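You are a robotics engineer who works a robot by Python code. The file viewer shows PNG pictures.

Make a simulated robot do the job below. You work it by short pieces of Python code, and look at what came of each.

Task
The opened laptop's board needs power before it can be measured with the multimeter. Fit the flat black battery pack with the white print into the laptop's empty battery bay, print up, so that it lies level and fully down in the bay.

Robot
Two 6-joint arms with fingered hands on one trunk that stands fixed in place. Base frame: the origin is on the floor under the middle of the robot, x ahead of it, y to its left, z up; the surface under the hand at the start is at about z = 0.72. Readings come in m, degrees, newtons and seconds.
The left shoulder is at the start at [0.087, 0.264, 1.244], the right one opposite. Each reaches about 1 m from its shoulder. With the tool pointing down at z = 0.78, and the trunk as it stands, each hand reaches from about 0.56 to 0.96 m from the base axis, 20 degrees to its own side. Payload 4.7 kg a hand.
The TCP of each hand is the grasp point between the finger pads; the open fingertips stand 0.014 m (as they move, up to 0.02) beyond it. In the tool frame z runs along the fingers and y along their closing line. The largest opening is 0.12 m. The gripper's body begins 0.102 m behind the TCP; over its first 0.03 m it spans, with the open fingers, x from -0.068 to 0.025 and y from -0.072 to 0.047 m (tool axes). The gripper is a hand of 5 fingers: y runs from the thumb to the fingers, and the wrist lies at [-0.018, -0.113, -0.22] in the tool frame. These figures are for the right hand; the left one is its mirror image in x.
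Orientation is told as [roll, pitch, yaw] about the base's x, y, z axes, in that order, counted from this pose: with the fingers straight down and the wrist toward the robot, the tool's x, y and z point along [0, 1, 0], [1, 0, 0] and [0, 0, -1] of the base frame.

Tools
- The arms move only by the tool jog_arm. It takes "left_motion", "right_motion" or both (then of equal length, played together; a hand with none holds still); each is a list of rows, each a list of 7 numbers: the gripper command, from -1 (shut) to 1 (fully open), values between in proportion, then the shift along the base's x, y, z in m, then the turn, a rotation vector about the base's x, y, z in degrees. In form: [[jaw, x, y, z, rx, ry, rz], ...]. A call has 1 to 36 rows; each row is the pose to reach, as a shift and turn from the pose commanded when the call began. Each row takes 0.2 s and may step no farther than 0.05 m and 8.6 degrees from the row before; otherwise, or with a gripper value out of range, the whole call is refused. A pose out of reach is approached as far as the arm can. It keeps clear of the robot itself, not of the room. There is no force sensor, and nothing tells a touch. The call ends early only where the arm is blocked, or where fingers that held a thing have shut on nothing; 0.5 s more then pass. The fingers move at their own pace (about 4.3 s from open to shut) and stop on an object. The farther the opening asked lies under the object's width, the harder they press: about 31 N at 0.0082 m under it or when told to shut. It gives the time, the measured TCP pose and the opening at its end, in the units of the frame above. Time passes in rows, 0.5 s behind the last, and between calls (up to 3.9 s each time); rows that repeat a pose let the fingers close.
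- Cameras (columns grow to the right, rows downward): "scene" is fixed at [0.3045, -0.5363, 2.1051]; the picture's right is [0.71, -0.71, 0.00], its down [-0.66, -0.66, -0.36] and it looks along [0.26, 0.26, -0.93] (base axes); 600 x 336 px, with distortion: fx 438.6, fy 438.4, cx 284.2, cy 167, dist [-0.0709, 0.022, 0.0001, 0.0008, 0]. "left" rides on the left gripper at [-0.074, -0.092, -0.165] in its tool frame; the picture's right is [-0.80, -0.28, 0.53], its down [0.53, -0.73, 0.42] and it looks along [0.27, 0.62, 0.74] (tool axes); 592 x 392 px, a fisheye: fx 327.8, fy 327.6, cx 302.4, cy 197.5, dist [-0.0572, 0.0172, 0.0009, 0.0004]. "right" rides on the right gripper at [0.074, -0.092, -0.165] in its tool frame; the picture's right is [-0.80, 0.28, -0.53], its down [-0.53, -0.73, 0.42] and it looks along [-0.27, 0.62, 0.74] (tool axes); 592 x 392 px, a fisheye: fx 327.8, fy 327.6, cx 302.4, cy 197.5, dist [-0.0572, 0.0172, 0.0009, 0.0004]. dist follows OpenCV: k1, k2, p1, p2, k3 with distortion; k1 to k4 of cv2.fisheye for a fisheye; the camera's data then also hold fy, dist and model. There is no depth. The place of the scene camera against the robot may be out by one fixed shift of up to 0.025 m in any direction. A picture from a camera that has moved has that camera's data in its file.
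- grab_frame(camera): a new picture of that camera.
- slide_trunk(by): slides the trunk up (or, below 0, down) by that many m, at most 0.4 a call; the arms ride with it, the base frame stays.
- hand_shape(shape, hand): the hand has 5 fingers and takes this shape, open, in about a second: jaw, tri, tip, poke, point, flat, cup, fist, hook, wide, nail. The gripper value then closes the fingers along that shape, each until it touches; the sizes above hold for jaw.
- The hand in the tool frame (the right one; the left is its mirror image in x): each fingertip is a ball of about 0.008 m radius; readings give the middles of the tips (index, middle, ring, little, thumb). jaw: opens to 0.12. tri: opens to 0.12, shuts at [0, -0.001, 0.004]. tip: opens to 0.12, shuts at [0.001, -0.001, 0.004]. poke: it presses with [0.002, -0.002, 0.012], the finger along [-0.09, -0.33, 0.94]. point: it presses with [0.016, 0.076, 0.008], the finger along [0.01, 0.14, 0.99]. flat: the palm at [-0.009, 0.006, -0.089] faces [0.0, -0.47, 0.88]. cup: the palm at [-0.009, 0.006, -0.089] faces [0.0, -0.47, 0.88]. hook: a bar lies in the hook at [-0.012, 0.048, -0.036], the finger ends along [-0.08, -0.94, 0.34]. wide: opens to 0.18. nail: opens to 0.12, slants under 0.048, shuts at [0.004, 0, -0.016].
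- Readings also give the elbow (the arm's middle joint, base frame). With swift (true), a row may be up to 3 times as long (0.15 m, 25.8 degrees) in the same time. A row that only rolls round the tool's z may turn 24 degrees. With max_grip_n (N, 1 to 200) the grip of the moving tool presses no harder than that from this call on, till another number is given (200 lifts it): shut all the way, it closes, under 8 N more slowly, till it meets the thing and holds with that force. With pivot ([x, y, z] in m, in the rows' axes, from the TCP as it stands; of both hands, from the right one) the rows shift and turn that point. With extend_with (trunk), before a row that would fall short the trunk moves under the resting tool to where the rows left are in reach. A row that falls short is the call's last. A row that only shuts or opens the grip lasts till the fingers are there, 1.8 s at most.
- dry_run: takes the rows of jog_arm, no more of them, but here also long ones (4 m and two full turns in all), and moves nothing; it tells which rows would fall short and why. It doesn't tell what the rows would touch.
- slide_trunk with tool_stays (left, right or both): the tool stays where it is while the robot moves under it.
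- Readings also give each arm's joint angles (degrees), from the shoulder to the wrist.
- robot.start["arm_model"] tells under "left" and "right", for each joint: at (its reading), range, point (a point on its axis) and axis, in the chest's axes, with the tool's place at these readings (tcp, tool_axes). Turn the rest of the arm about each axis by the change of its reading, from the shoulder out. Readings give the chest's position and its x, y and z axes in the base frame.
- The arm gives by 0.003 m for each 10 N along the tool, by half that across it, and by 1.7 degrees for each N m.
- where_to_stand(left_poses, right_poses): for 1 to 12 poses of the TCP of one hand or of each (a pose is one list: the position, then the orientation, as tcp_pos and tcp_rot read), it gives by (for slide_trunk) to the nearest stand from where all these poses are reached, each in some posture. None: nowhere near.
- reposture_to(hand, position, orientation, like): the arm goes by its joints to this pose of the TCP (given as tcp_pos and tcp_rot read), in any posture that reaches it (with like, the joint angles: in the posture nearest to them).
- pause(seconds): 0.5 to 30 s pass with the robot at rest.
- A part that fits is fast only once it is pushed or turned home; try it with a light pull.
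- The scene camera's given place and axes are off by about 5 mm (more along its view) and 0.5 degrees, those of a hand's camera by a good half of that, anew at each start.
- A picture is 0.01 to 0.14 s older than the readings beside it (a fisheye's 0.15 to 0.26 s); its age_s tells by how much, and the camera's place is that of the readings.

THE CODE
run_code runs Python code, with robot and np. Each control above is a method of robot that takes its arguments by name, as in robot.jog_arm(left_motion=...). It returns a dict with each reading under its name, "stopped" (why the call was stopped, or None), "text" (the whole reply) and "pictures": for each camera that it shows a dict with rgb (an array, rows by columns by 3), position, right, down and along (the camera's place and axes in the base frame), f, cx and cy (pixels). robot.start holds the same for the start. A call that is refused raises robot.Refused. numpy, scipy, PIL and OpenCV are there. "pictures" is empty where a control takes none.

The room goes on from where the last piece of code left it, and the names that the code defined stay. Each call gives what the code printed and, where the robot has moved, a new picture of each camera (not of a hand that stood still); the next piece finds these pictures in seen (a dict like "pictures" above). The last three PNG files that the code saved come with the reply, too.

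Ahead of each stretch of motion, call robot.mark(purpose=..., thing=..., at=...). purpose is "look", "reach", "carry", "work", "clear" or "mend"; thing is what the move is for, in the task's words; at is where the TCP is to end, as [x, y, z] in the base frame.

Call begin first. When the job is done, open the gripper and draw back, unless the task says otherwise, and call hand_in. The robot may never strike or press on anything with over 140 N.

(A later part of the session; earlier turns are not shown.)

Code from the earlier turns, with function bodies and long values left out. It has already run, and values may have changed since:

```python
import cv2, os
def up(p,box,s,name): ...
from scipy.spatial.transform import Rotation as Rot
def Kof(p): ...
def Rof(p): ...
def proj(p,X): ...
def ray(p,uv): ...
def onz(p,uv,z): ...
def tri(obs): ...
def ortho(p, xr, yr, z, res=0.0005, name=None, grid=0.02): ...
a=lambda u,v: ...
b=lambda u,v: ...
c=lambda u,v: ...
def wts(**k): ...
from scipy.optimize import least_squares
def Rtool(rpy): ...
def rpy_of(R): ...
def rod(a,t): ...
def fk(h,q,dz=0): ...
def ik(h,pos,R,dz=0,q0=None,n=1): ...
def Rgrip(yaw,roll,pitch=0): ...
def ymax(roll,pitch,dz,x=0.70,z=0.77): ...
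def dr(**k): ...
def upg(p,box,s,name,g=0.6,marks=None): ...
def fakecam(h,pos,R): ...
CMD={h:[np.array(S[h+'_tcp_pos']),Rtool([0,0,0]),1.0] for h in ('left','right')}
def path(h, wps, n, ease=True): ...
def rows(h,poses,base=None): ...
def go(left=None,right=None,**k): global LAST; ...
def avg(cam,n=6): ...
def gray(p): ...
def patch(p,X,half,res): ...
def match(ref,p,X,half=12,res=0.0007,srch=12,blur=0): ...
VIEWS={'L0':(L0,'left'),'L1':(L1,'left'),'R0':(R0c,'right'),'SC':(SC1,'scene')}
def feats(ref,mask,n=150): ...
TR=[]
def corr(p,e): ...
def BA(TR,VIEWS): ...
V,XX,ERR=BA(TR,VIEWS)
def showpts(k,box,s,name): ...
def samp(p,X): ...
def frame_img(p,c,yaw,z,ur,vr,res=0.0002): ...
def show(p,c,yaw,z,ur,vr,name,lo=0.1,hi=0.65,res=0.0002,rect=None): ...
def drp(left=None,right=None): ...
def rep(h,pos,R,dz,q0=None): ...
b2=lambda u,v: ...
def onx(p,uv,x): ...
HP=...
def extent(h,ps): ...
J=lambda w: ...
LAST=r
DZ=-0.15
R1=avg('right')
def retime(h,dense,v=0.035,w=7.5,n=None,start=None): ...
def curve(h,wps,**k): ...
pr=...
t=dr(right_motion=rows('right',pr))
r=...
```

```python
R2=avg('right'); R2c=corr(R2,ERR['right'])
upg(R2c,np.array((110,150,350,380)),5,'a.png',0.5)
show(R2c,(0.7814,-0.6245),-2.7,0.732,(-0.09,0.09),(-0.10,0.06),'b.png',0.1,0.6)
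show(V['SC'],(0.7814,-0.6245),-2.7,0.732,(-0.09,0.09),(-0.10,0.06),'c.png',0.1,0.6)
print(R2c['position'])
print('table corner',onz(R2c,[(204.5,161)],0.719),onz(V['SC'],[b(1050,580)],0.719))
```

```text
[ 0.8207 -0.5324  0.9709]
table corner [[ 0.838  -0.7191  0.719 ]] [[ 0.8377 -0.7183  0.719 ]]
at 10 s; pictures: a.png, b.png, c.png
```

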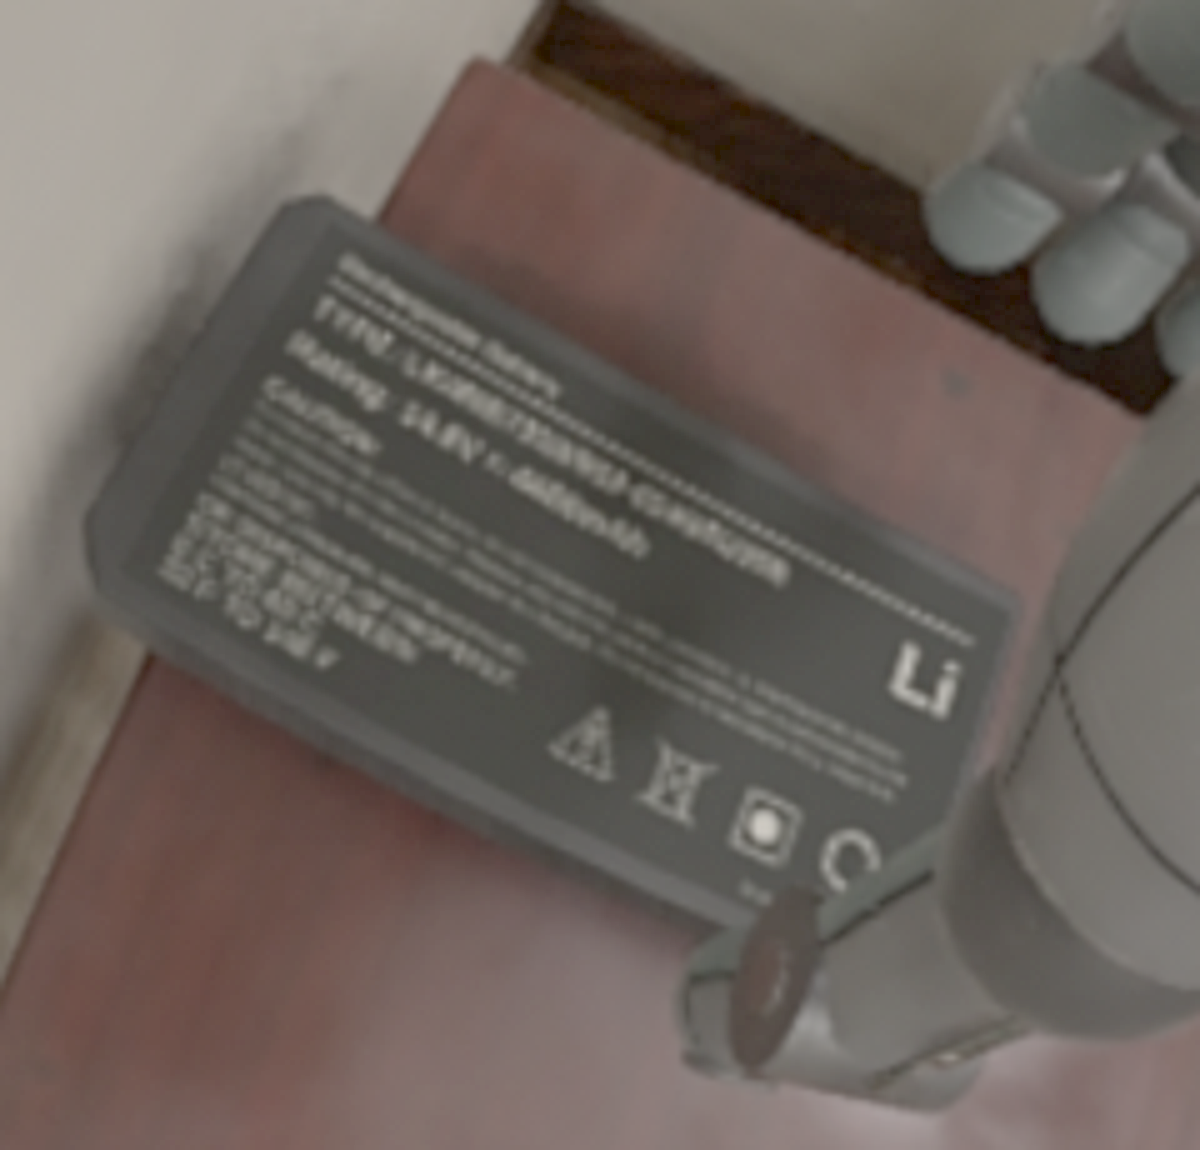

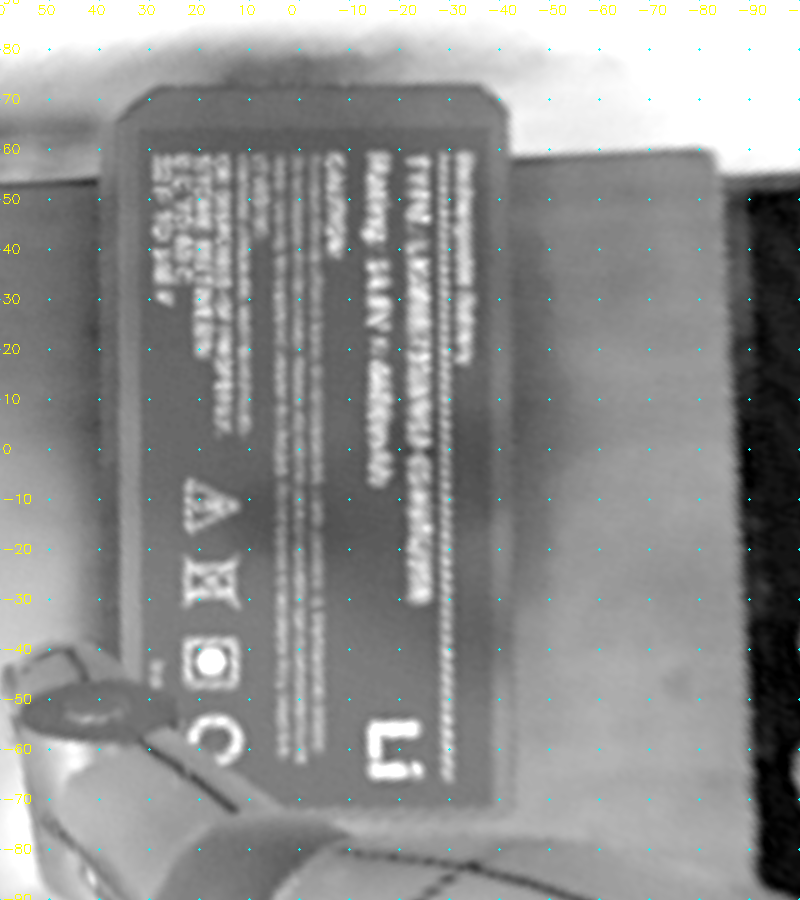

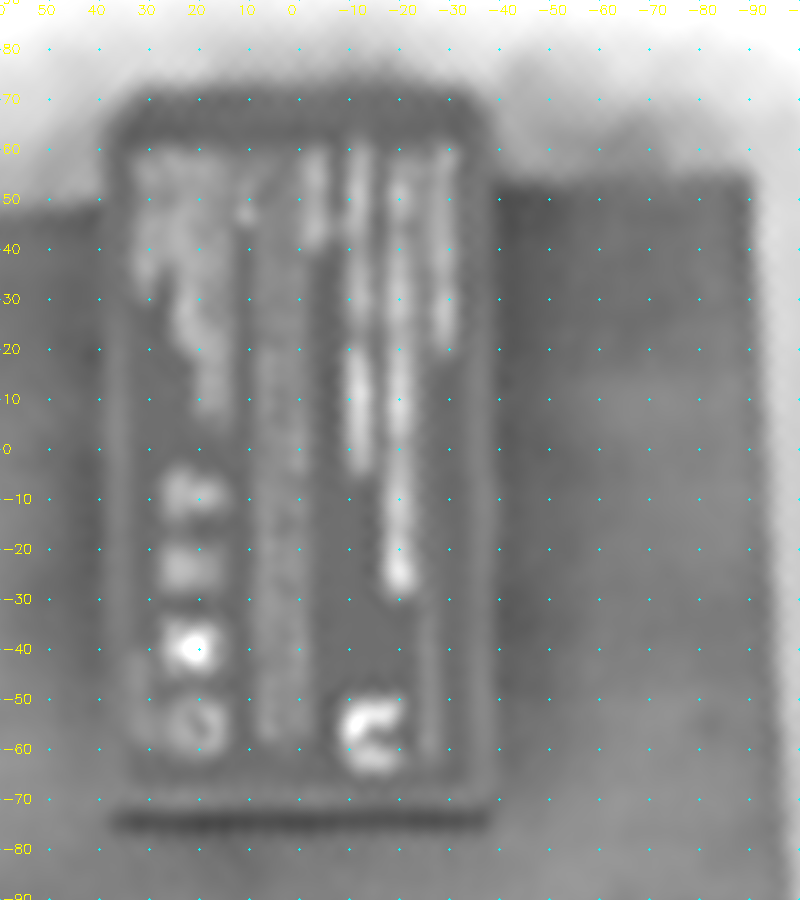

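```python
VIEWS['R1']=(R1,'right'); VIEWS['R2']=(R2,'right'); R1c=corr(R1,ERR['right'])
for o,X in zip(TR,XX):
    if 'R0' in o:
        m=match(V['R0'],R1c,onz(V['R0'],o['R0'],X[2])[0],res=0.001,srch=6)
        if m and m[0]>0.88:o['R1']=m[1]
def f2w(c,yaw,u,v,z):
    cy,sy=np.cos(np.radians(yaw)),np.sin(np.radians(yaw)); return np.array([c[0]+cy*u-sy*v,c[1]+sy*u+cy*v,z])
n0=len(TR)
for u,v in ((-42,17),(-60,-19),(-12,17),(-27,17),(-30,-23),(-7,-15),(58,-22),(58,22),(58,-5),(30,24),(18,-32)):
    uv=proj(R2c,f2w((0.7814,-0.6245),-2.7,u/1e3,v/1e3,0.732))[0]
    m=match(R2c,V['SC'],onz(R2c,uv,0.737)[0],half=18,res=0.0005,srch=12,blur=3.5)
    if m and m[0]>0.8: TR.append({'R2':uv,'SC':m[1]})
uv=np.array([204.5,161.]);m=match(R2c,V['SC'],onz(R2c,uv,0.719)[0],half=14,res=0.0005,srch=12,blur=3.5); print(m)
V,XX,ERR=BA(TR,VIEWS); print(XX[n0:])
print('paper z',np.sort(XX[(XX[:,1]<-0.09)&(XX[:,1]>-0.45),2]).round(4))
show(V['R2'],(0.7814,-0.6255),-2.7,0.737,(-0.09,0.09),(-0.06,0.06),'b.png',0.2,0.5,res=0.00015)
```

```text
None
{'L0': 0.12, 'L1': 0.11, 'R0': 0.11, 'SC': 0.15, 'R1': 0.11, 'R2': 0.02}
[[ 0.0014 -0.0005 -0.0009  0.0053 -0.0048  0.0012]
 [ 0.0005  0.0033 -0.002  -0.0006 -0.0041 -0.0015]
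 [ 0.0083  0.0037  0.0133 -0.0008 -0.0047  0.0006]
 [ 0.0002 -0.0001  0.0003 -0.0002 -0.0002  0.0001]
 [-0.0002  0.     -0.0003  0.0004  0.     -0.    ]
 [-0.0005 -0.0005  0.     -0.0001  0.0004 -0.0004]
 [ 0.      0.      0.     -0.     -0.0001  0.    ]
 [ 0.0005  0.0006 -0.0001  0.0001 -0.0006  0.0004]
 [-0.      0.     -0.      0.      0.     -0.0001]]
[[ 0.7405 -0.6024  0.7361]
 [ 0.7212 -0.6369  0.7361]
 [ 0.7699 -0.6041  0.7356]
 [ 0.7556 -0.6028  0.7373]
 [ 0.7503 -0.6423  0.7358]
 [ 0.8389 -0.6028  0.7344]
 [ 0.8375 -0.6288  0.7361]
 [ 0.8115 -0.5988  0.7369]]
paper z [0.6348 0.6371 0.7145 0.7177 0.7184 0.719  0.7191 0.7191 0.7191 0.7192 0.7192 0.7194 0.7199 0.7199 0.72   0.72   0.7202 0.7204 0.7204 0.7205 0.7205 0.7209
 0.7211 0.7214 0.7224 0.7227 0.7227 0.7229 0.7229 0.7232 0.7254 0.7259 0.7269 0.7269 0.7271 0.7273 0.7425 0.7646]
at 10 s; pictures: b.png
```

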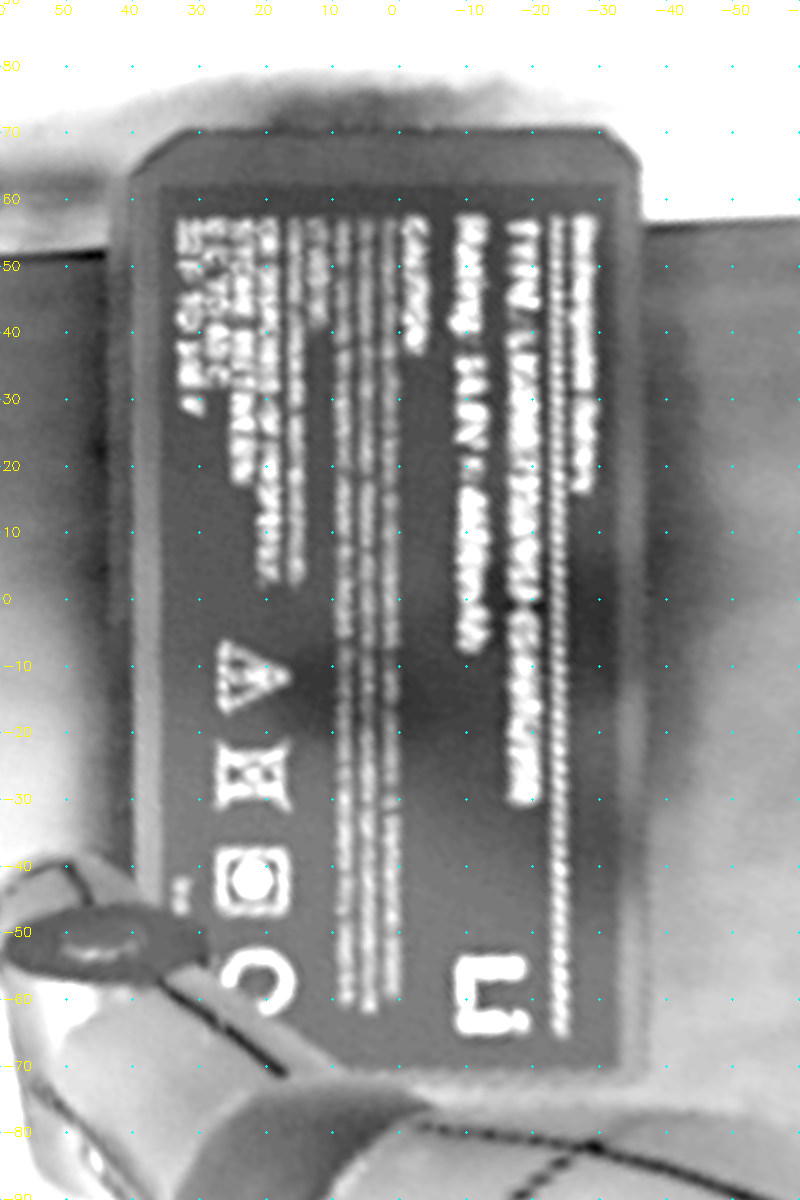

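```python
def sync(h):
    CMD[h][0]=np.array(LAST[h+'_tcp_pos']); CMD[h][1]=Rtool(LAST[h+'_tcp_rot'])
def tips(h): return np.array(LAST[h+'_tcp_pos'])+np.array(LAST[h+'_fingertips'])@Rtool(LAST[h+'_tcp_rot']).T
sync('right')
BY=-2.35; G=f2w((0.780,-0.6243),BY,-0.019,0,0.734); RG=Rgrip(BY-90,5)
pr=curve('right',[(G+[0,0,0.035],RG,J(0.10)),(G,RG,J(0.10))],v=0.018)
pr+=[[G,RG,J(0.066)]]
print(G,len(pr),extent('right',pr)); t=dr(right_motion=rows('right',pr)); print(t)
robot.mark(purpose='reach',thing='the flat black battery pack',at=list(map(float,G)))
if t.startswith('every'):
    r=go(right=pr); print(r['right_fingertips']); print(tips('right'))
```

```text
[ 0.761  -0.6235  0.734 ] 7 (array([ 0.6638, -0.7106,  0.7151]), array([ 0.844 , -0.4434,  1.0163]))
every row is in reach
right fingertips at the last pose, as now bent (base frame): [[0.764, -0.682, 0.73], [0.744, -0.68, 0.729], [0.723, -0.681, 0.732], [0.704, -0.678, 0.748], [0.762, -0.564, 0.731]]
right cmd [ 0.761  -0.6235  0.734 ] [  5.    0.  -92.3] got [0.7599, -0.623, 0.7368] [4.8, 0.1, -92.4] gap 0.0775 q [46.9, 34.8, 0.0, 56.6, -7.0, -97.8, 80.9]
stopped None t 13.2
[[0.0075, 0.0473, 0.0043], [-0.0126, 0.046, 0.0051], [-0.0321, 0.0418, -0.0001], [-0.0509, 0.0438, -0.0141], [0.0003, -0.0469, 0.0041]]
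[[ 0.7657 -0.6706  0.7331]
 [ 0.7459 -0.6684  0.7306]
 [ 0.7262 -0.6634  0.7341]
 [ 0.7062 -0.6646  0.7465]
 [ 0.7625 -0.5762  0.7328]]
at 13 s; pictures: scene, right
```

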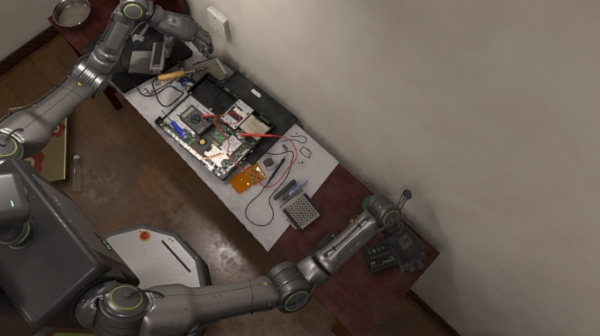

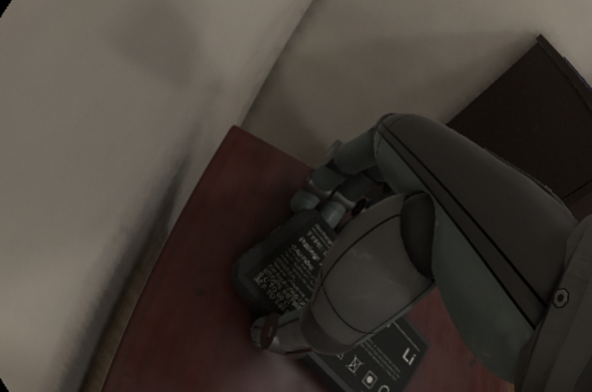

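```python
R3=corr(avg('right'),ERR['right']); SC3=corr(avg('scene'),ERR['scene'])
upg(R3,np.array((200,130,460,392)),4,'a.png',0.5)
show(R3,(0.780,-0.6243),BY,0.736,(-0.17,0.09),(-0.10,0.10),'b.png',0.1,0.6,res=0.00025)
show(SC3,(0.780,-0.6243),BY,0.736,(-0.17,0.09),(-0.10,0.10),'c.png',0.1,0.6,res=0.00025)
print(LAST['text'])
```

```text
t: 13.2
left_tcp_pos: [0.6983, 0.2801, 0.9115]
left_tcp_rot: [0.1, 0.1, -44.9]
left_finger_gap: 0.1198
left_shape: jaw
left_fingertips: [[-0.0073, 0.0688, 0.0042], [0.0132, 0.0676, 0.0049], [0.0327, 0.0685, 0.0002], [0.0511, 0.0667, -0.0218], [-0.0005, -0.0692, 0.0034]]
left_joint angles: [48.8, 33.3, 0.0, 97.3, 58.4, -105.3, -12.1]
left_elbow: [0.4145, 0.4517, 0.8962]
right_tcp_pos: [0.7599, -0.623, 0.7368]
right_tcp_rot: [4.8, 0.1, -92.4]
right_finger_gap: 0.0775
right_shape: jaw
right_fingertips: [[0.0075, 0.0473, 0.0043], [-0.0126, 0.046, 0.0051], [-0.0321, 0.0418, -0.0001], [-0.0509, 0.0438, -0.0141], [0.0003, -0.0469, 0.0041]]
right_joint angles: [46.9, 34.8, 0.0, 56.6, -7.0, -97.8, 80.9]
right_elbow: [0.4052, -0.4628, 0.8896]
right joints allow a turn about the tool's z of: [30.0, -130.0]
trunk travel left (down, up): [-0.563, 0.377]
chest position: [0.0057, -0.0017, 1.0874]
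chest axes: [[1.0, 0.0, -0.0051], [0.0, 1.0, 0.0004], [0.0051, -0.0004, 1.0]]
at 13 s; pictures: a.png, b.png, c.png
```

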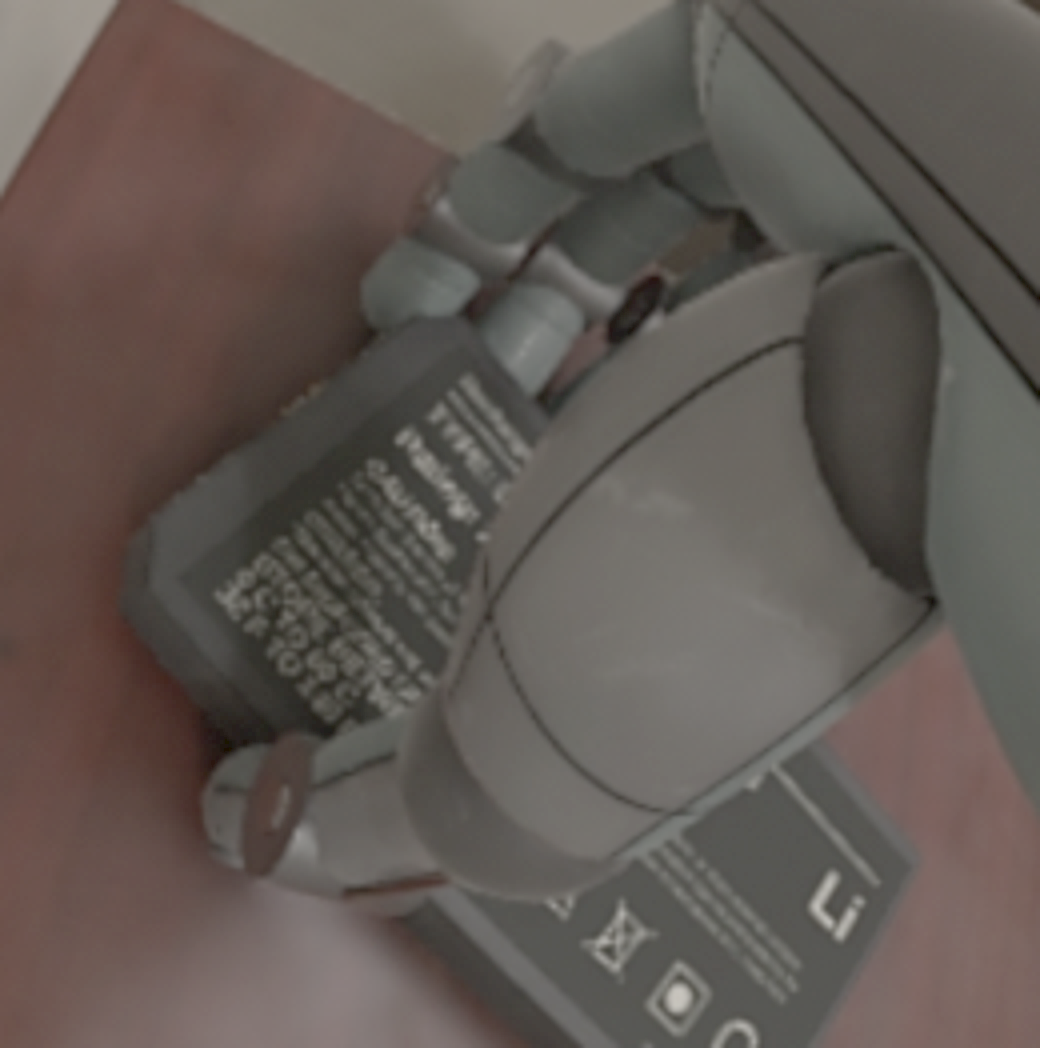

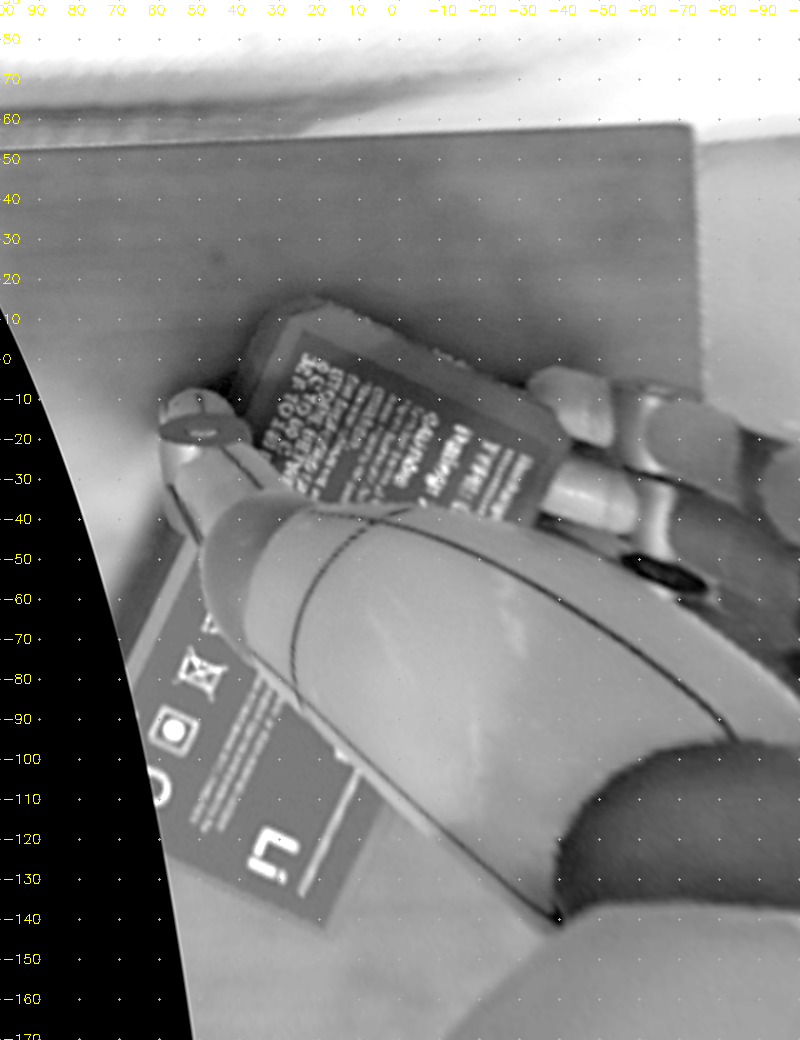

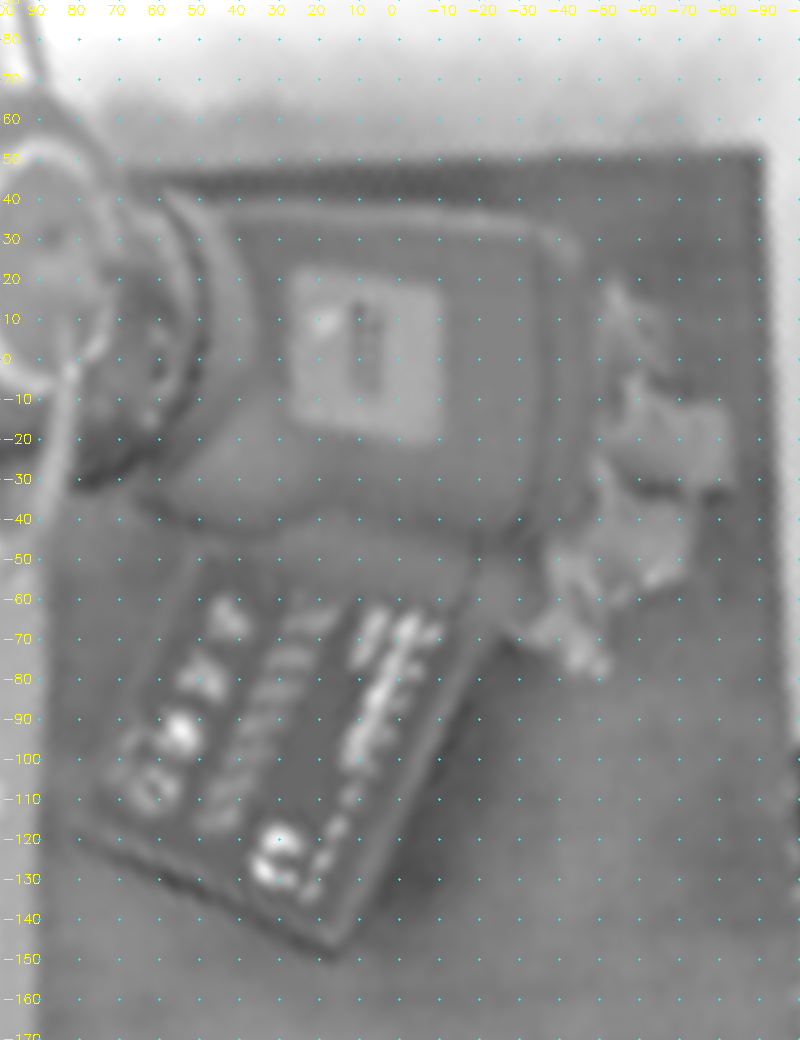

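```python
from scipy.ndimage import gaussian_filter
# template of the print in the pack's own frame (u toward the chamfered end), origin in the middle of its top
show(V['R2'],(0.7798,-0.6246),BY,0.736,(-0.08,0.08),(-0.05,0.05),'a.png',0.2,0.5,res=0.00015,rect=(-72.2,72.2,-38.5,38.5))
RES=0.0005
TPL,TU,TV=frame_img(V['R2'],(0.7798,-0.6246),BY,0.736,(-0.070,0.068),(-0.036,0.036),RES)
TVV,TUU=np.meshgrid(TV,TU); TP=np.dstack([TUU,TVV,0*TUU])
TM=~(((TVV>0.026)&(TUU<-0.043))|(TUU<-0.072+(TVV-0.004)*0.8))
def fitpack(views,c,Rb,free=(0,1,2,3,4,5),sigs=(5,2.5,1.2)):
    c=np.array(c,float)
    for sg in sigs:
        ms=[]
        for p,polys,bl in views:
            occ=np.zeros(gray(p).shape,np.uint8)
            for pl_ in polys: cv2.fillPoly(occ,[np.array(pl_,np.int32)],1)
            uv=proj(p,(c+TP@Rb.T).reshape(-1,3)).astype(np.float32)
            ms.append(TM&(cv2.remap(1-occ,uv[:,0].reshape(TM.shape),uv[:,1].reshape(TM.shape),cv2.INTER_NEAREST)>0))
            ms[-1]=cv2.erode(ms[-1].astype(np.uint8),np.ones((5,5)))>0
        def bp(im,m,s):
            w=m.astype(float); g1=gaussian_filter(im*w,s)/(gaussian_filter(w,s)+1e-6); g2=gaussian_filter(im*w,14)/(gaussian_filter(w,14)+1e-6); d=(g1-g2)[m]; return (d-d.mean())/d.std()
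        T=[bp(TPL,m,np.hypot(sg,v[2])) for m,v in zip(ms,views)]
        def pose(x):
            y=np.zeros(6);y[list(free)]=x; return c+y[:3]*1e-3,Rot.from_rotvec(y[3:],degrees=True).as_matrix()@Rb
        def f(x):
            cc,RR=pose(x); return np.concatenate([bp(samp(v[0],cc+TP@RR.T),m,sg)-t_ for v,m,t_ in zip(views,ms,T)])
        def jac(x): return np.array([(f(x+e)-f(x-e))/0.3 for e in np.eye(len(x))*0.15]).T
        s=least_squares(f,np.zeros(len(free)),jac,loss='soft_l1',f_scale=0.5,max_nfev=15); c,Rb=pose(s.x)
    print('pack top centre',c,'rpy',Rot.from_matrix(Rb).as_euler('xyz',degrees=True).round(2),'rms',np.sqrt(np.mean(s.fun**2)).round(2))
    return c,Rb
Rz=lambda d:Rot.from_euler('z',d,degrees=True).as_matrix()
RTH=[(245,315),(298,302),(320,250),(345,215),(405,188),(592,150),(592,392),(470,392),(438,285),(390,328),(340,360),(250,362)]
c3,Rb3=fitpack([(R3,[RTH],0)],f2w((0.780,-0.6243),BY,-0.0645,0.023,0.736),Rz(-27.5),free=(0,1,5))
_=fitpack([(R3,[RTH],0)],c3,Rb3)
```

```text
pack top centre [ 0.7159 -0.6016  0.736 ] rpy [  0.     0.   -27.56] rms 0.29
pack top centre [ 0.7156 -0.6017  0.7357] rpy [ -0.02  -0.04 -27.55] rms 0.29
at 13 s; pictures: a.png
```

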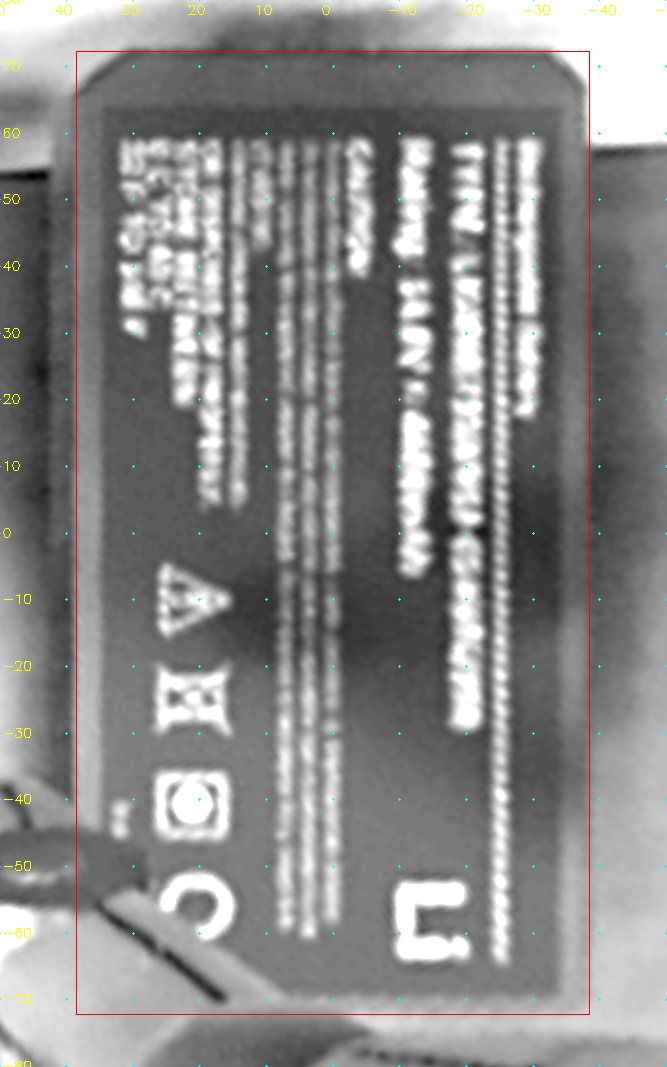

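```python
BY2=-27.55; G=f2w((0.7157,-0.6016),BY2,0.003,0,0.733); RG=Rgrip(BY2-90,3.5)
p0,Rq,_=CMD['right']
op=[p0,Rq,J(0.106)]
sv=CMD['right']; CMD['right']=op
pr=[op]+curve('right',[(p0+[0,0,0.028],Rq,J(0.106)),(G+[0,0,0.028],RG,J(0.106)),(G,RG,J(0.10))],v=0.016,w=6)
CMD['right']=sv
print(G,len(pr),extent('right',pr),rep('right',G,RG,DZ)); t=dr(right_motion=rows('right',pr)); print(t)
robot.mark(purpose='mend',thing='the flat black battery pack',at=list(map(float,G)))
if t.startswith('every'):
    r=go(right=pr); print(tips('right'))
    R4=corr(robot.grab_frame(camera='right')['pictures']['right'],ERR['right'])
    RTH=[(240,325),(290,310),(320,250),(345,215),(405,188),(592,150),(592,392),(470,392),(438,285),(390,332),(340,365),(305,378),(245,372)]
    c4,Rb4=fitpack([(R4,[RTH],0)],c3,Rb3)
```

```text
[ 0.7184 -0.603   0.733 ] 8 (array([ 0.613 , -0.7106,  0.7151]), array([ 0.8459, -0.4251,  0.9773])) 0.000 [  50.   32.    0.   52.  -11. -112.  101.] el [ 0.42 -0.44  0.9 ]
every row is in reach
right fingertips at the last pose, as now bent (base frame): [[0.702, -0.648, 0.729], [0.683, -0.637, 0.729], [0.668, -0.624, 0.732], [0.651, -0.618, 0.745], [0.738, -0.561, 0.73]]
right cmd [ 0.7184 -0.603   0.733 ] [   3.5    0.  -117.5] got [0.7156, -0.602, 0.7347] [3.5, 0.1, -118.0] gap 0.0983 q [48.8, 32.7, 0.0, 54.8, -10.5, -114.2, 100.8]
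stopped None t 16.4
[[ 0.6963 -0.6562  0.7294]
 [ 0.6777 -0.6468  0.7297]
 [ 0.6591 -0.6406  0.7334]
 [ 0.6416 -0.6308  0.7496]
 [ 0.7426 -0.5512  0.7297]]
pack top centre [ 0.7149 -0.6021  0.7358] rpy [ -0.39   0.07 -27.03] rms 0.35
at 16 s; pictures: scene, right
```

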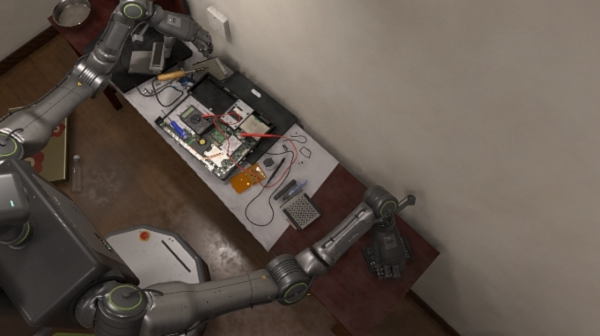

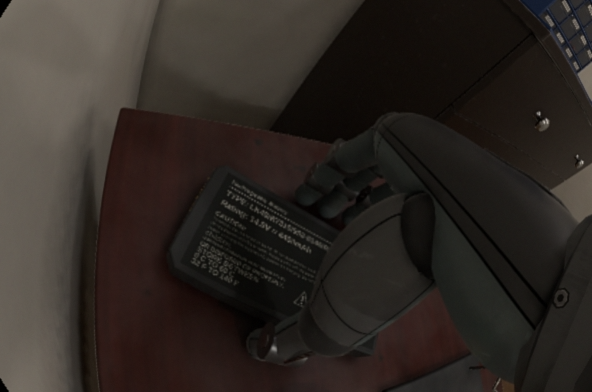

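```python
p0,Rq,_=CMD['right']; JG=J(0.066)
cl=[p0,Rq,JG]; sv=CMD['right']; CMD['right']=cl
pr=[cl,cl]+curve('right',[(p0+[0.004,-0.002,0.03],Rgrip(-110,3.5),JG),(p0+[0.008,0.005,0.06],Rgrip(-95,3.5),JG)],v=0.016,w=6)
CMD['right']=sv
print(extent('right',pr)); t=dr(right_motion=rows('right',pr)); print(t)
robot.mark(purpose='carry',thing='the flat black battery pack',at=list(map(float,pr[-1][0])))
if t.startswith('every'):
    r=go(right=pr); print(r['right_fingertips'])
    R5=corr(robot.grab_frame(camera='right')['pictures']['right'],ERR['right'])
    RTH=[(245,315),(298,302),(320,250),(345,215),(405,188),(592,150),(592,392),(470,392),(438,285),(390,328),(340,360),(250,365)]
    Rt4=Rgrip(-118,3.5); Rt5=Rtool(r['right_tcp_rot']); D=Rt5@Rt4.T
    c5,Rb5=fitpack([(R5,[RTH],0)],np.array(r['right_tcp_pos'])+D@(c4-[0.7156,-0.602,0.7347]),D@Rb4)
```

```text
(array([ 0.613 , -0.6938,  0.7159]), array([ 0.8425, -0.4187,  1.0155]))
every row is in reach
right fingertips at the last pose, as now bent (base frame): [[0.726, -0.655, 0.789], [0.706, -0.654, 0.789], [0.687, -0.654, 0.792], [0.667, -0.652, 0.808], [0.73, -0.54, 0.79]]
right cmd [ 0.7264 -0.598   0.793 ] [  3.5  -0.  -95. ] got [0.7246, -0.5976, 0.794] [3.5, 0.3, -95.1] gap 0.0708 q [45.5, 36.4, 0.0, 71.0, -6.3, -113.3, 80.2]
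stopped None t 19.2
[[0.007, 0.0439, 0.0044], [-0.0126, 0.0448, 0.0057], [-0.0326, 0.0461, 0.0009], [-0.0498, 0.0407, -0.0135], [-0.0002, -0.0454, 0.0038]]
pack top centre [ 0.7237 -0.5965  0.7947] rpy [ 0.32 -0.94 -4.25] rms 0.35
at 19 s; pictures: scene, right
```

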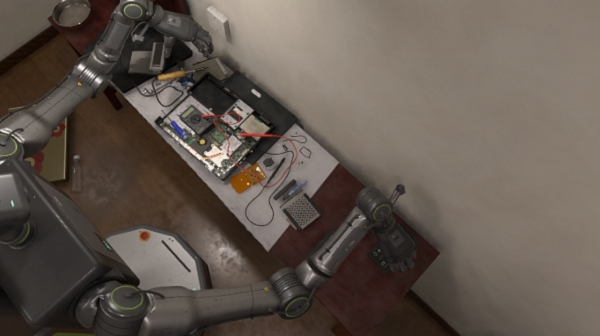

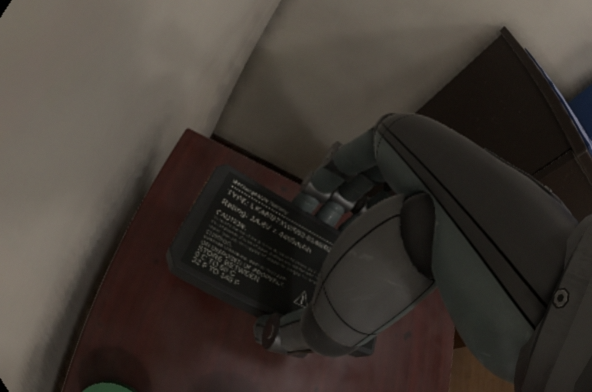

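```python
INH_R=(Rt5.T@(c5-np.array(LAST['right_tcp_pos'])),Rt5.T@Rb5); print(INH_R[0])
LY=4.3; BC=np.array([0.6995,0.197])
show(V['L1'],BC,LY,0.743,(-0.10,0.075),(-0.11,0.09),'a.png',rect=(-39.5,39.5,-74.4,74.4))
show(V['L0'],BC,LY,0.743,(-0.10,0.075),(-0.11,0.09),'b.png',rect=(-39.5,39.5,-74.4,74.4))
for o,X in zip(TR,XX):
    if 'L1' in o and X[1]>0.1: print((Rz(LY).T@(X-[*BC,0])*1e3).round(1),end='; ')
JG=J(0.060)
for pos,yaw in (((0.59,0.34,0.92),-45),((0.60,0.35,0.89),-50),((0.61,0.35,0.89),-60)): print(pos,yaw,rep('left',pos,Rgrip(yaw,0),DZ))
def hand_for(INH,c,Rb):
    Rt=Rb@INH[1].T; return c-Rt@INH[0],Rt
Ry=lambda d:Rot.from_euler('y',d,degrees=True).as_matrix()
Rx=lambda d:Rot.from_euler('x',d,degrees=True).as_matrix()
RbS=Rz(LY)@Ry(-3.2)@Rz(172)
cS=f2w(BC,LY,0.010,0.005,0.7465)+RbS@[0,0,0.018]
pS,RS=hand_for(INH_R,cS,RbS); print(pS,rpy_of(RS),rep('right',pS,RS,DZ,[70,-12,0,40,30,-80,-45]))
```

```text
[-0.0009 -0.001  -0.0008]
[ 19.7 -95.2 745.4]; [-45.9 -84.4 743.3]; [ 49.5 -13.  749.1]; [-46.9 -38.3 744.3]; [ 50.2 -34.9 749.1]; [-59.7 -33.8 732.6]; [-56.7 -47.6 733.9]; [ 41.2 -88.1 746.3]; [ 49.7 -83.3 746.6]; [119.8 -83.1 729. ]; [-41.4 -29.3 744.5]; [  6.5 -95.7 745.4]; [ 31.  -84.3 746.1]; [ 20.5 -84.9 745.8]; [-48.5 -53.  734.3]; [-17.9 -86.8 745.9]; [-51.7  19.2 739.5]; (0.59, 0.34, 0.92) -45 0.000 [  38.   50.    0.  114.   75. -100.   -2.] el [0.33 0.56 0.91]
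(0.6, 0.35, 0.89) -50 0.000 [ 36.  49.   0. 110.  76. -98. -11.] el [0.32 0.56 0.89]
(0.61, 0.35, 0.89) -60 0.000 [  38.   47.    0.  104.   80. -101.  -23.] el [0.34 0.55 0.89]
[0.7072 0.2038 0.7637] [-0.5938 -0.527  85.4632] 0.000 [ 67. -15.   0.  44.  33. -83. -53.] el [ 0.43 -0.08  0.93]
at 19 s; pictures: a.png, b.png
```

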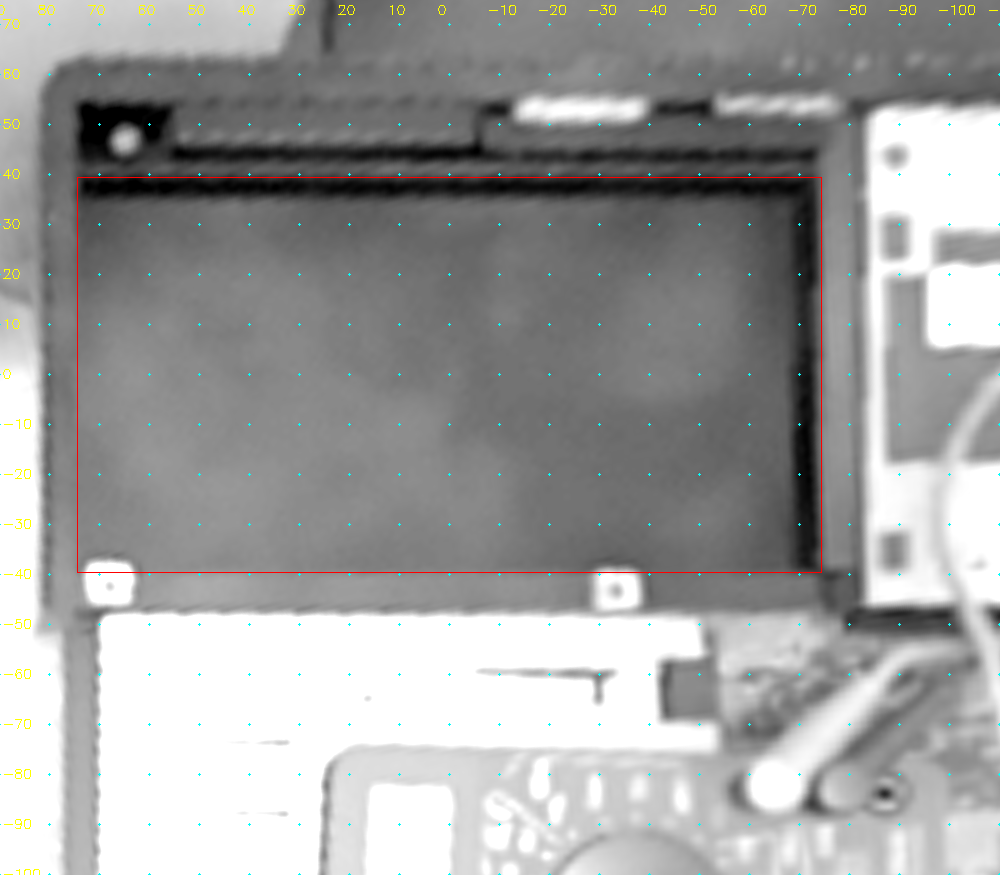

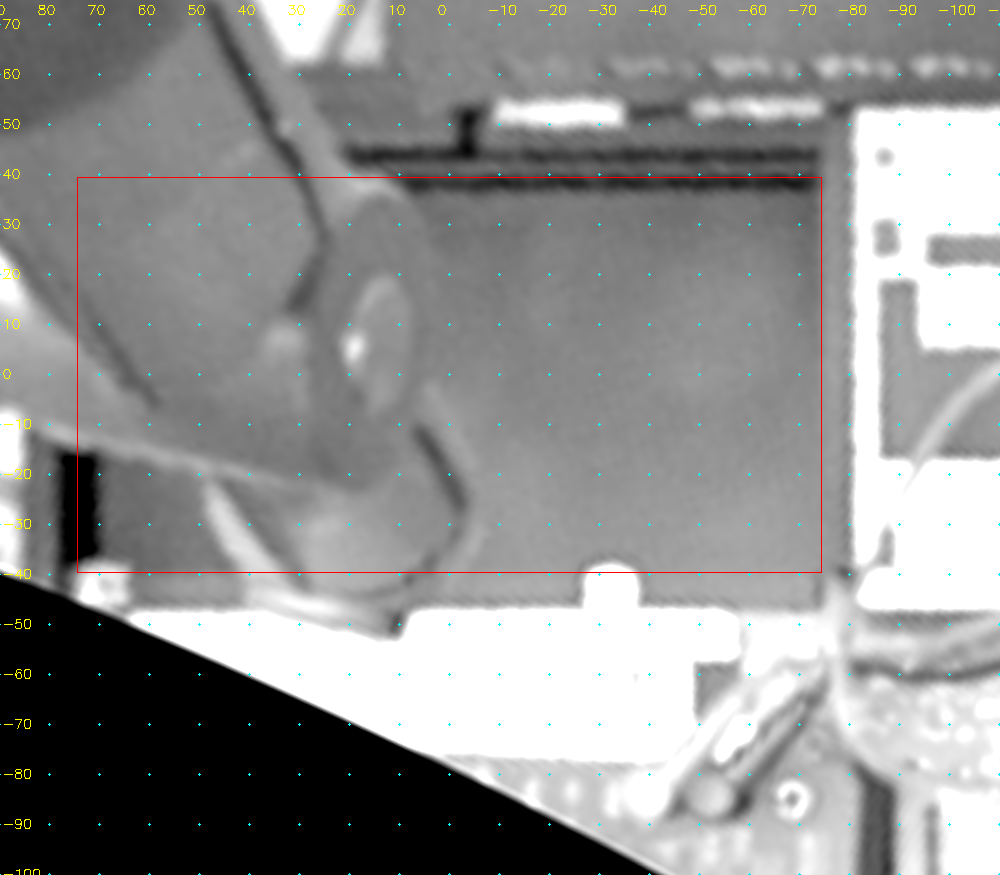

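```python
sync('right'); sync('left'); CMD['right'][2]=JG
def plan(yawb,u,v):
    RbS=Rz(LY)@Ry(-3.2)@Rz(yawb); cS=f2w(BC,LY,u,v,0.7465+(u-0.01)*0.056)+RbS@[0,0,0.018]
    pS,RS=hand_for(INH_R,cS,RbS)
    pr=curve('right',[((0.725,-0.55,0.845),Rgrip(-55,3.5),JG),((0.73,-0.35,0.85),Rgrip(-5,3),JG),((0.73,-0.08,0.85),Rgrip(60,2),JG),((0.72,0.19,0.865),RS,JG),(pS+[0,0,0.025],RS,JG)],v=0.042,w=8)
    return pS,RS,pr
pl_end=((0.60,0.345,0.90),Rgrip(-55,0),J(0.10))
for yawb,u,v in ((180,0.010,0.005),(180,0.014,0.0),(176,0.014,0.0)):
    pS,RS,pr=plan(yawb,u,v); full=pr+[[pS-[0,0,0.003],RS,JG]]
    pl=curve('left',[pl_end],n=12); pl=[CMD['left']]*8+pl; pl=pl+[pl[-1]]*(len(full)-len(pl))
    print(yawb,u,v,len(pr),extent('right',pr),rep('right',pS,RS,DZ,[70,-12,0,40,30,-80,-45]))
    print(drp(pl,full))
q=LAST['right_joint angles']
for p,R,j in pr:
    e,q=ik('right',p,R,DZ,q0=q); print(p,rpy_of(R).round(0),round(e,4),q.round(0),fk('right',q,DZ)[2][3].round(2))
```

```text
180 0.01 0.005 27 (array([ 0.5464, -0.6803,  0.7753]), array([0.8362, 0.2936, 1.0685])) 0.000 [ 72. -14.   0.  35.  38. -82. -62.] el [ 0.45 -0.07  0.96]
right hand would fall short: row 25, 28 (row 25: the arm would meet the robot's body; short by 0.037 m and 325.0 degrees; the last pose is in reach with the trunk moved by -0.05 m; with extend_with the robot looks for a place from which the rows are in reach)
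180 0.014 0.0 27 (array([ 0.5464, -0.6803,  0.7755]), array([0.8366, 0.2889, 1.0685])) 0.000 [ 72. -14.   0.  34.  39. -82. -63.] el [ 0.45 -0.08  0.96]
right hand would fall short: row 25 (row 25: the arm would meet the robot's body; short by 0.039 m and 323.0 degrees; another posture of the arm reaches the last pose; with extend_with the robot looks for a place from which the rows are in reach)
176 0.014 0.0 27 (array([ 0.5464, -0.6803,  0.7752]), array([0.8366, 0.2854, 1.0685])) 0.000 [ 70. -14.   0.  39.  36. -82. -58.] el [ 0.44 -0.08  0.94]
right hand would fall short: row 25 (row 25: the arm would meet the robot's body; short by 0.037 m and 327.0 degrees; another posture of the arm reaches the last pose; with extend_with the robot looks for a place from which the rows are in reach)
[ 0.7246 -0.5932  0.7981] [  4.   0. -92.] 0.0 [  46.   36.    0.   71.   -6. -112.   77.] [ 0.4  -0.47  0.89]
[ 0.7248 -0.5833  0.8049] [  4.   0. -86.] 0.0 [  44.   37.    0.   75.   -4. -112.   73.] [ 0.39 -0.48  0.88]
[ 0.725  -0.5677  0.8123] [  4.   0. -78.] 0.0 [  43.   37.    0.   80.   -2. -111.   68.] [ 0.38 -0.48  0.87]
[ 0.7253 -0.5485  0.8187] [  3.   0. -70.] 0.0 [  42.   37.    0.   85.    1. -110.   63.] [ 0.38 -0.48  0.87]
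[ 0.7257 -0.5282  0.8237] [  3.   0. -62.] 0.0 [  41.   37.    0.   88.    4. -109.   58.] [ 0.37 -0.48  0.86]
[ 0.726  -0.5054  0.8281] [  3.  -0. -54.] 0.0 [  41.   36.    0.   91.    7. -108.   53.] [ 0.37 -0.48  0.86]
[ 0.7263 -0.4802  0.8319] [  3.  -0. -46.] 0.0 [  40.   35.    0.   94.   10. -107.   48.] [ 0.37 -0.48  0.85]
[ 0.7266 -0.4557  0.8349] [  3.  -0. -39.] 0.0 [  40.   34.    0.   97.   12. -106.   44.] [ 0.37 -0.47  0.85]
[ 0.7268 -0.4265  0.8378] [  3.  -0. -31.] 0.0 [  40.   33.    0.   99.   15. -105.   39.] [ 0.37 -0.46  0.84]
[ 0.727  -0.3988  0.84  ] [  3.  -0. -23.] 0.0 [  40.   32.    0.  100.   18. -105.   34.] [ 0.38 -0.45  0.84]
[ 0.7272 -0.3664  0.8422] [  3.  -0. -15.] 0.0 [  41.   30.    0.  101.   20. -104.   28.] [ 0.38 -0.44  0.84]
[ 0.7273 -0.3361  0.8438] [ 3. -0. -8.] 0.0 [  42.   28.    0.  101.   23. -104.   23.] [ 0.39 -0.43  0.83]
[ 0.7273 -0.3048  0.8452] [ 3. -0. -0.] 0.0 [  42.   26.    0.  102.   25. -104.   18.] [ 0.39 -0.41  0.83]
[ 0.7273 -0.2691  0.8464] [ 3. -1.  8.] 0.0 [  43.   23.    0.  101.   27. -103.   12.] [ 0.4  -0.39  0.83]
[ 0.7271 -0.2326  0.8474] [ 2. -1. 16.] 0.0 [  45.   20.    0.  100.   28. -103.    7.] [ 0.41 -0.36  0.83]
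[ 0.7268 -0.1957  0.848 ] [ 2. -1. 24.] 0.0 [  46.   16.    0.   98.   30. -104.    1.] [ 0.42 -0.34  0.83]
[ 0.7265 -0.1585  0.8484] [ 2. -1. 32.] 0.0 [  48.   13.    0.   96.   31. -104.   -5.] [ 0.42 -0.31  0.83]
[ 0.726  -0.1214  0.8484] [ 2. -1. 39.] 0.0 [  49.   10.    0.   94.   32. -104.  -11.] [ 0.43 -0.29  0.84]
[ 0.7253 -0.0773  0.848 ] [ 1. -1. 47.] 0.0 [  52.    6.    0.   90.   33. -103.  -17.] [ 0.44 -0.25  0.84]
[ 0.7245 -0.0378  0.8471] [ 1. -1. 54.] 0.0 [  54.    3.    0.   86.   33. -103.  -23.] [ 0.44 -0.23  0.85]
[0.7234 0.0038 0.8454] [ 1. -1. 62.] 0.0 [  56.   -1.    0.   81.   34. -102.  -28.] [ 0.44 -0.2   0.86]
[0.7222 0.0432 0.8429] [ 1. -1. 68.] 0.0 [  58.   -4.    0.   75.   34. -101.  -34.] [ 0.45 -0.17  0.88]
[0.7208 0.0827 0.8391] [ 0. -1. 74.] 0.0 [ 61.  -6.   0.  69.  35. -99. -39.] [ 0.45 -0.15  0.89]
[0.7188 0.1256 0.8325] [-0. -0. 81.] 0.0 [ 65.  -9.   0.  60.  35. -95. -44.] [ 0.45 -0.12  0.91]
[0.7164 0.164  0.8218] [-0. -0. 86.] 0.0 [ 68. -11.   0.  51.  36. -91. -50.] [ 0.45 -0.1   0.94]
[0.7135 0.1915 0.8048] [-1. -0. 89.] 0.0 [ 71. -13.   0.  44.  37. -87. -54.] [ 0.45 -0.08  0.95]
[0.7115 0.199  0.7889] [-1. -0. 89.] 0.0 [ 71. -14.   0.  41.  37. -85. -56.] [ 0.45 -0.08  0.95]
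at 19 s; pictures: scene
```

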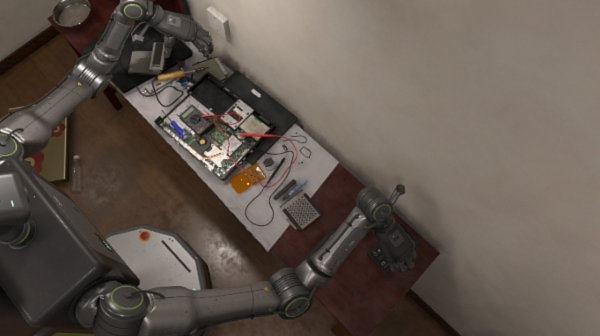

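```python
pS,RS,_=plan(178,0.014,0.0)
RH=Rz(-8)@RS; pH=pS+[0.003,-0.008,0.04]
pr=curve('right',[((0.725,-0.55,0.845),Rgrip(-55,3.5),JG),((0.73,-0.35,0.85),Rgrip(-5,3),JG),((0.73,-0.08,0.85),Rgrip(60,2),JG),((0.72,0.17,0.865),RH,JG),(pH,RH,JG)],v=0.042,w=8)
pl=curve('left',[pl_end],n=9); pl=[CMD['left']]*9+pl; pl=pl+[pl[-1]]*(len(pr)-len(pl))
print(np.round(rows('right',pr)[-3:],3)); print([p[0].round(3) for p in pr[-6:]]); print(extent('left',pl))
t=drp(pl,pr); print(t)
robot.mark(purpose='carry',thing='the flat black battery pack',at=list(map(float,pH)))
if t.startswith('every'):
    r=go(left=pl,right=pr); print(r['right_fingertips'])
    R6raw=avg('right'); R6=corr(R6raw,ERR['right']); L2raw=avg('left'); L2=corr(L2raw,ERR['left'])
    Rt=Rtool(r['right_tcp_rot']); c6,Rb6=fitpack([(R6,[RTH],0)],np.array(r['right_tcp_pos'])+Rt@INH_R[0],Rt@INH_R[1])
    print(Rt.T@(c6-r['right_tcp_pos']))
```

```text
[[  0.     -0.006   0.747   0.037  -5.9    -0.069 174.843]
 [  0.     -0.009   0.777   0.024  -6.349  -0.103 177.754]
 [  0.     -0.01    0.789   0.01   -6.476  -0.113 178.441]]
[array([0.723, 0.024, 0.847]), array([0.722, 0.067, 0.844]), array([0.72 , 0.107, 0.839]), array([0.718, 0.149, 0.831]), array([0.716, 0.179, 0.818]), array([0.714, 0.191, 0.804])]
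(array([0.4615, 0.1979, 0.887 ]), array([0.8082, 0.5126, 1.1323]))
every row is in reach
left cmd [0.6   0.345 0.9  ] [  0.   0. -55.] got [0.5995, 0.3476, 0.8982] [-0.1, -0.4, -55.2] gap 0.0987 q [37.2, 49.2, 0.0, 109.1, 79.9, -99.0, -14.9]
right cmd [0.7145 0.191  0.8039] [-0.6 -0.2 83.5] got [0.7147, 0.1911, 0.8034] [-0.6, -0.1, 83.4] gap 0.0668 q [67.8, -14.2, 0.0, 50.2, 32.5, -87.8, -47.9]
stopped None t 25.7
[[0.007, 0.0439, 0.0044], [-0.0126, 0.0448, 0.0057], [-0.0317, 0.0463, -0.0001], [-0.0496, 0.0391, -0.0141], [-0.0002, -0.0454, 0.0038]]
pack top centre [0.7146 0.1904 0.8037] rpy [  0.23   3.77 173.82] rms 0.35
[-0.     -0.0007 -0.0003]
at 26 s; pictures: scene, right, left
```

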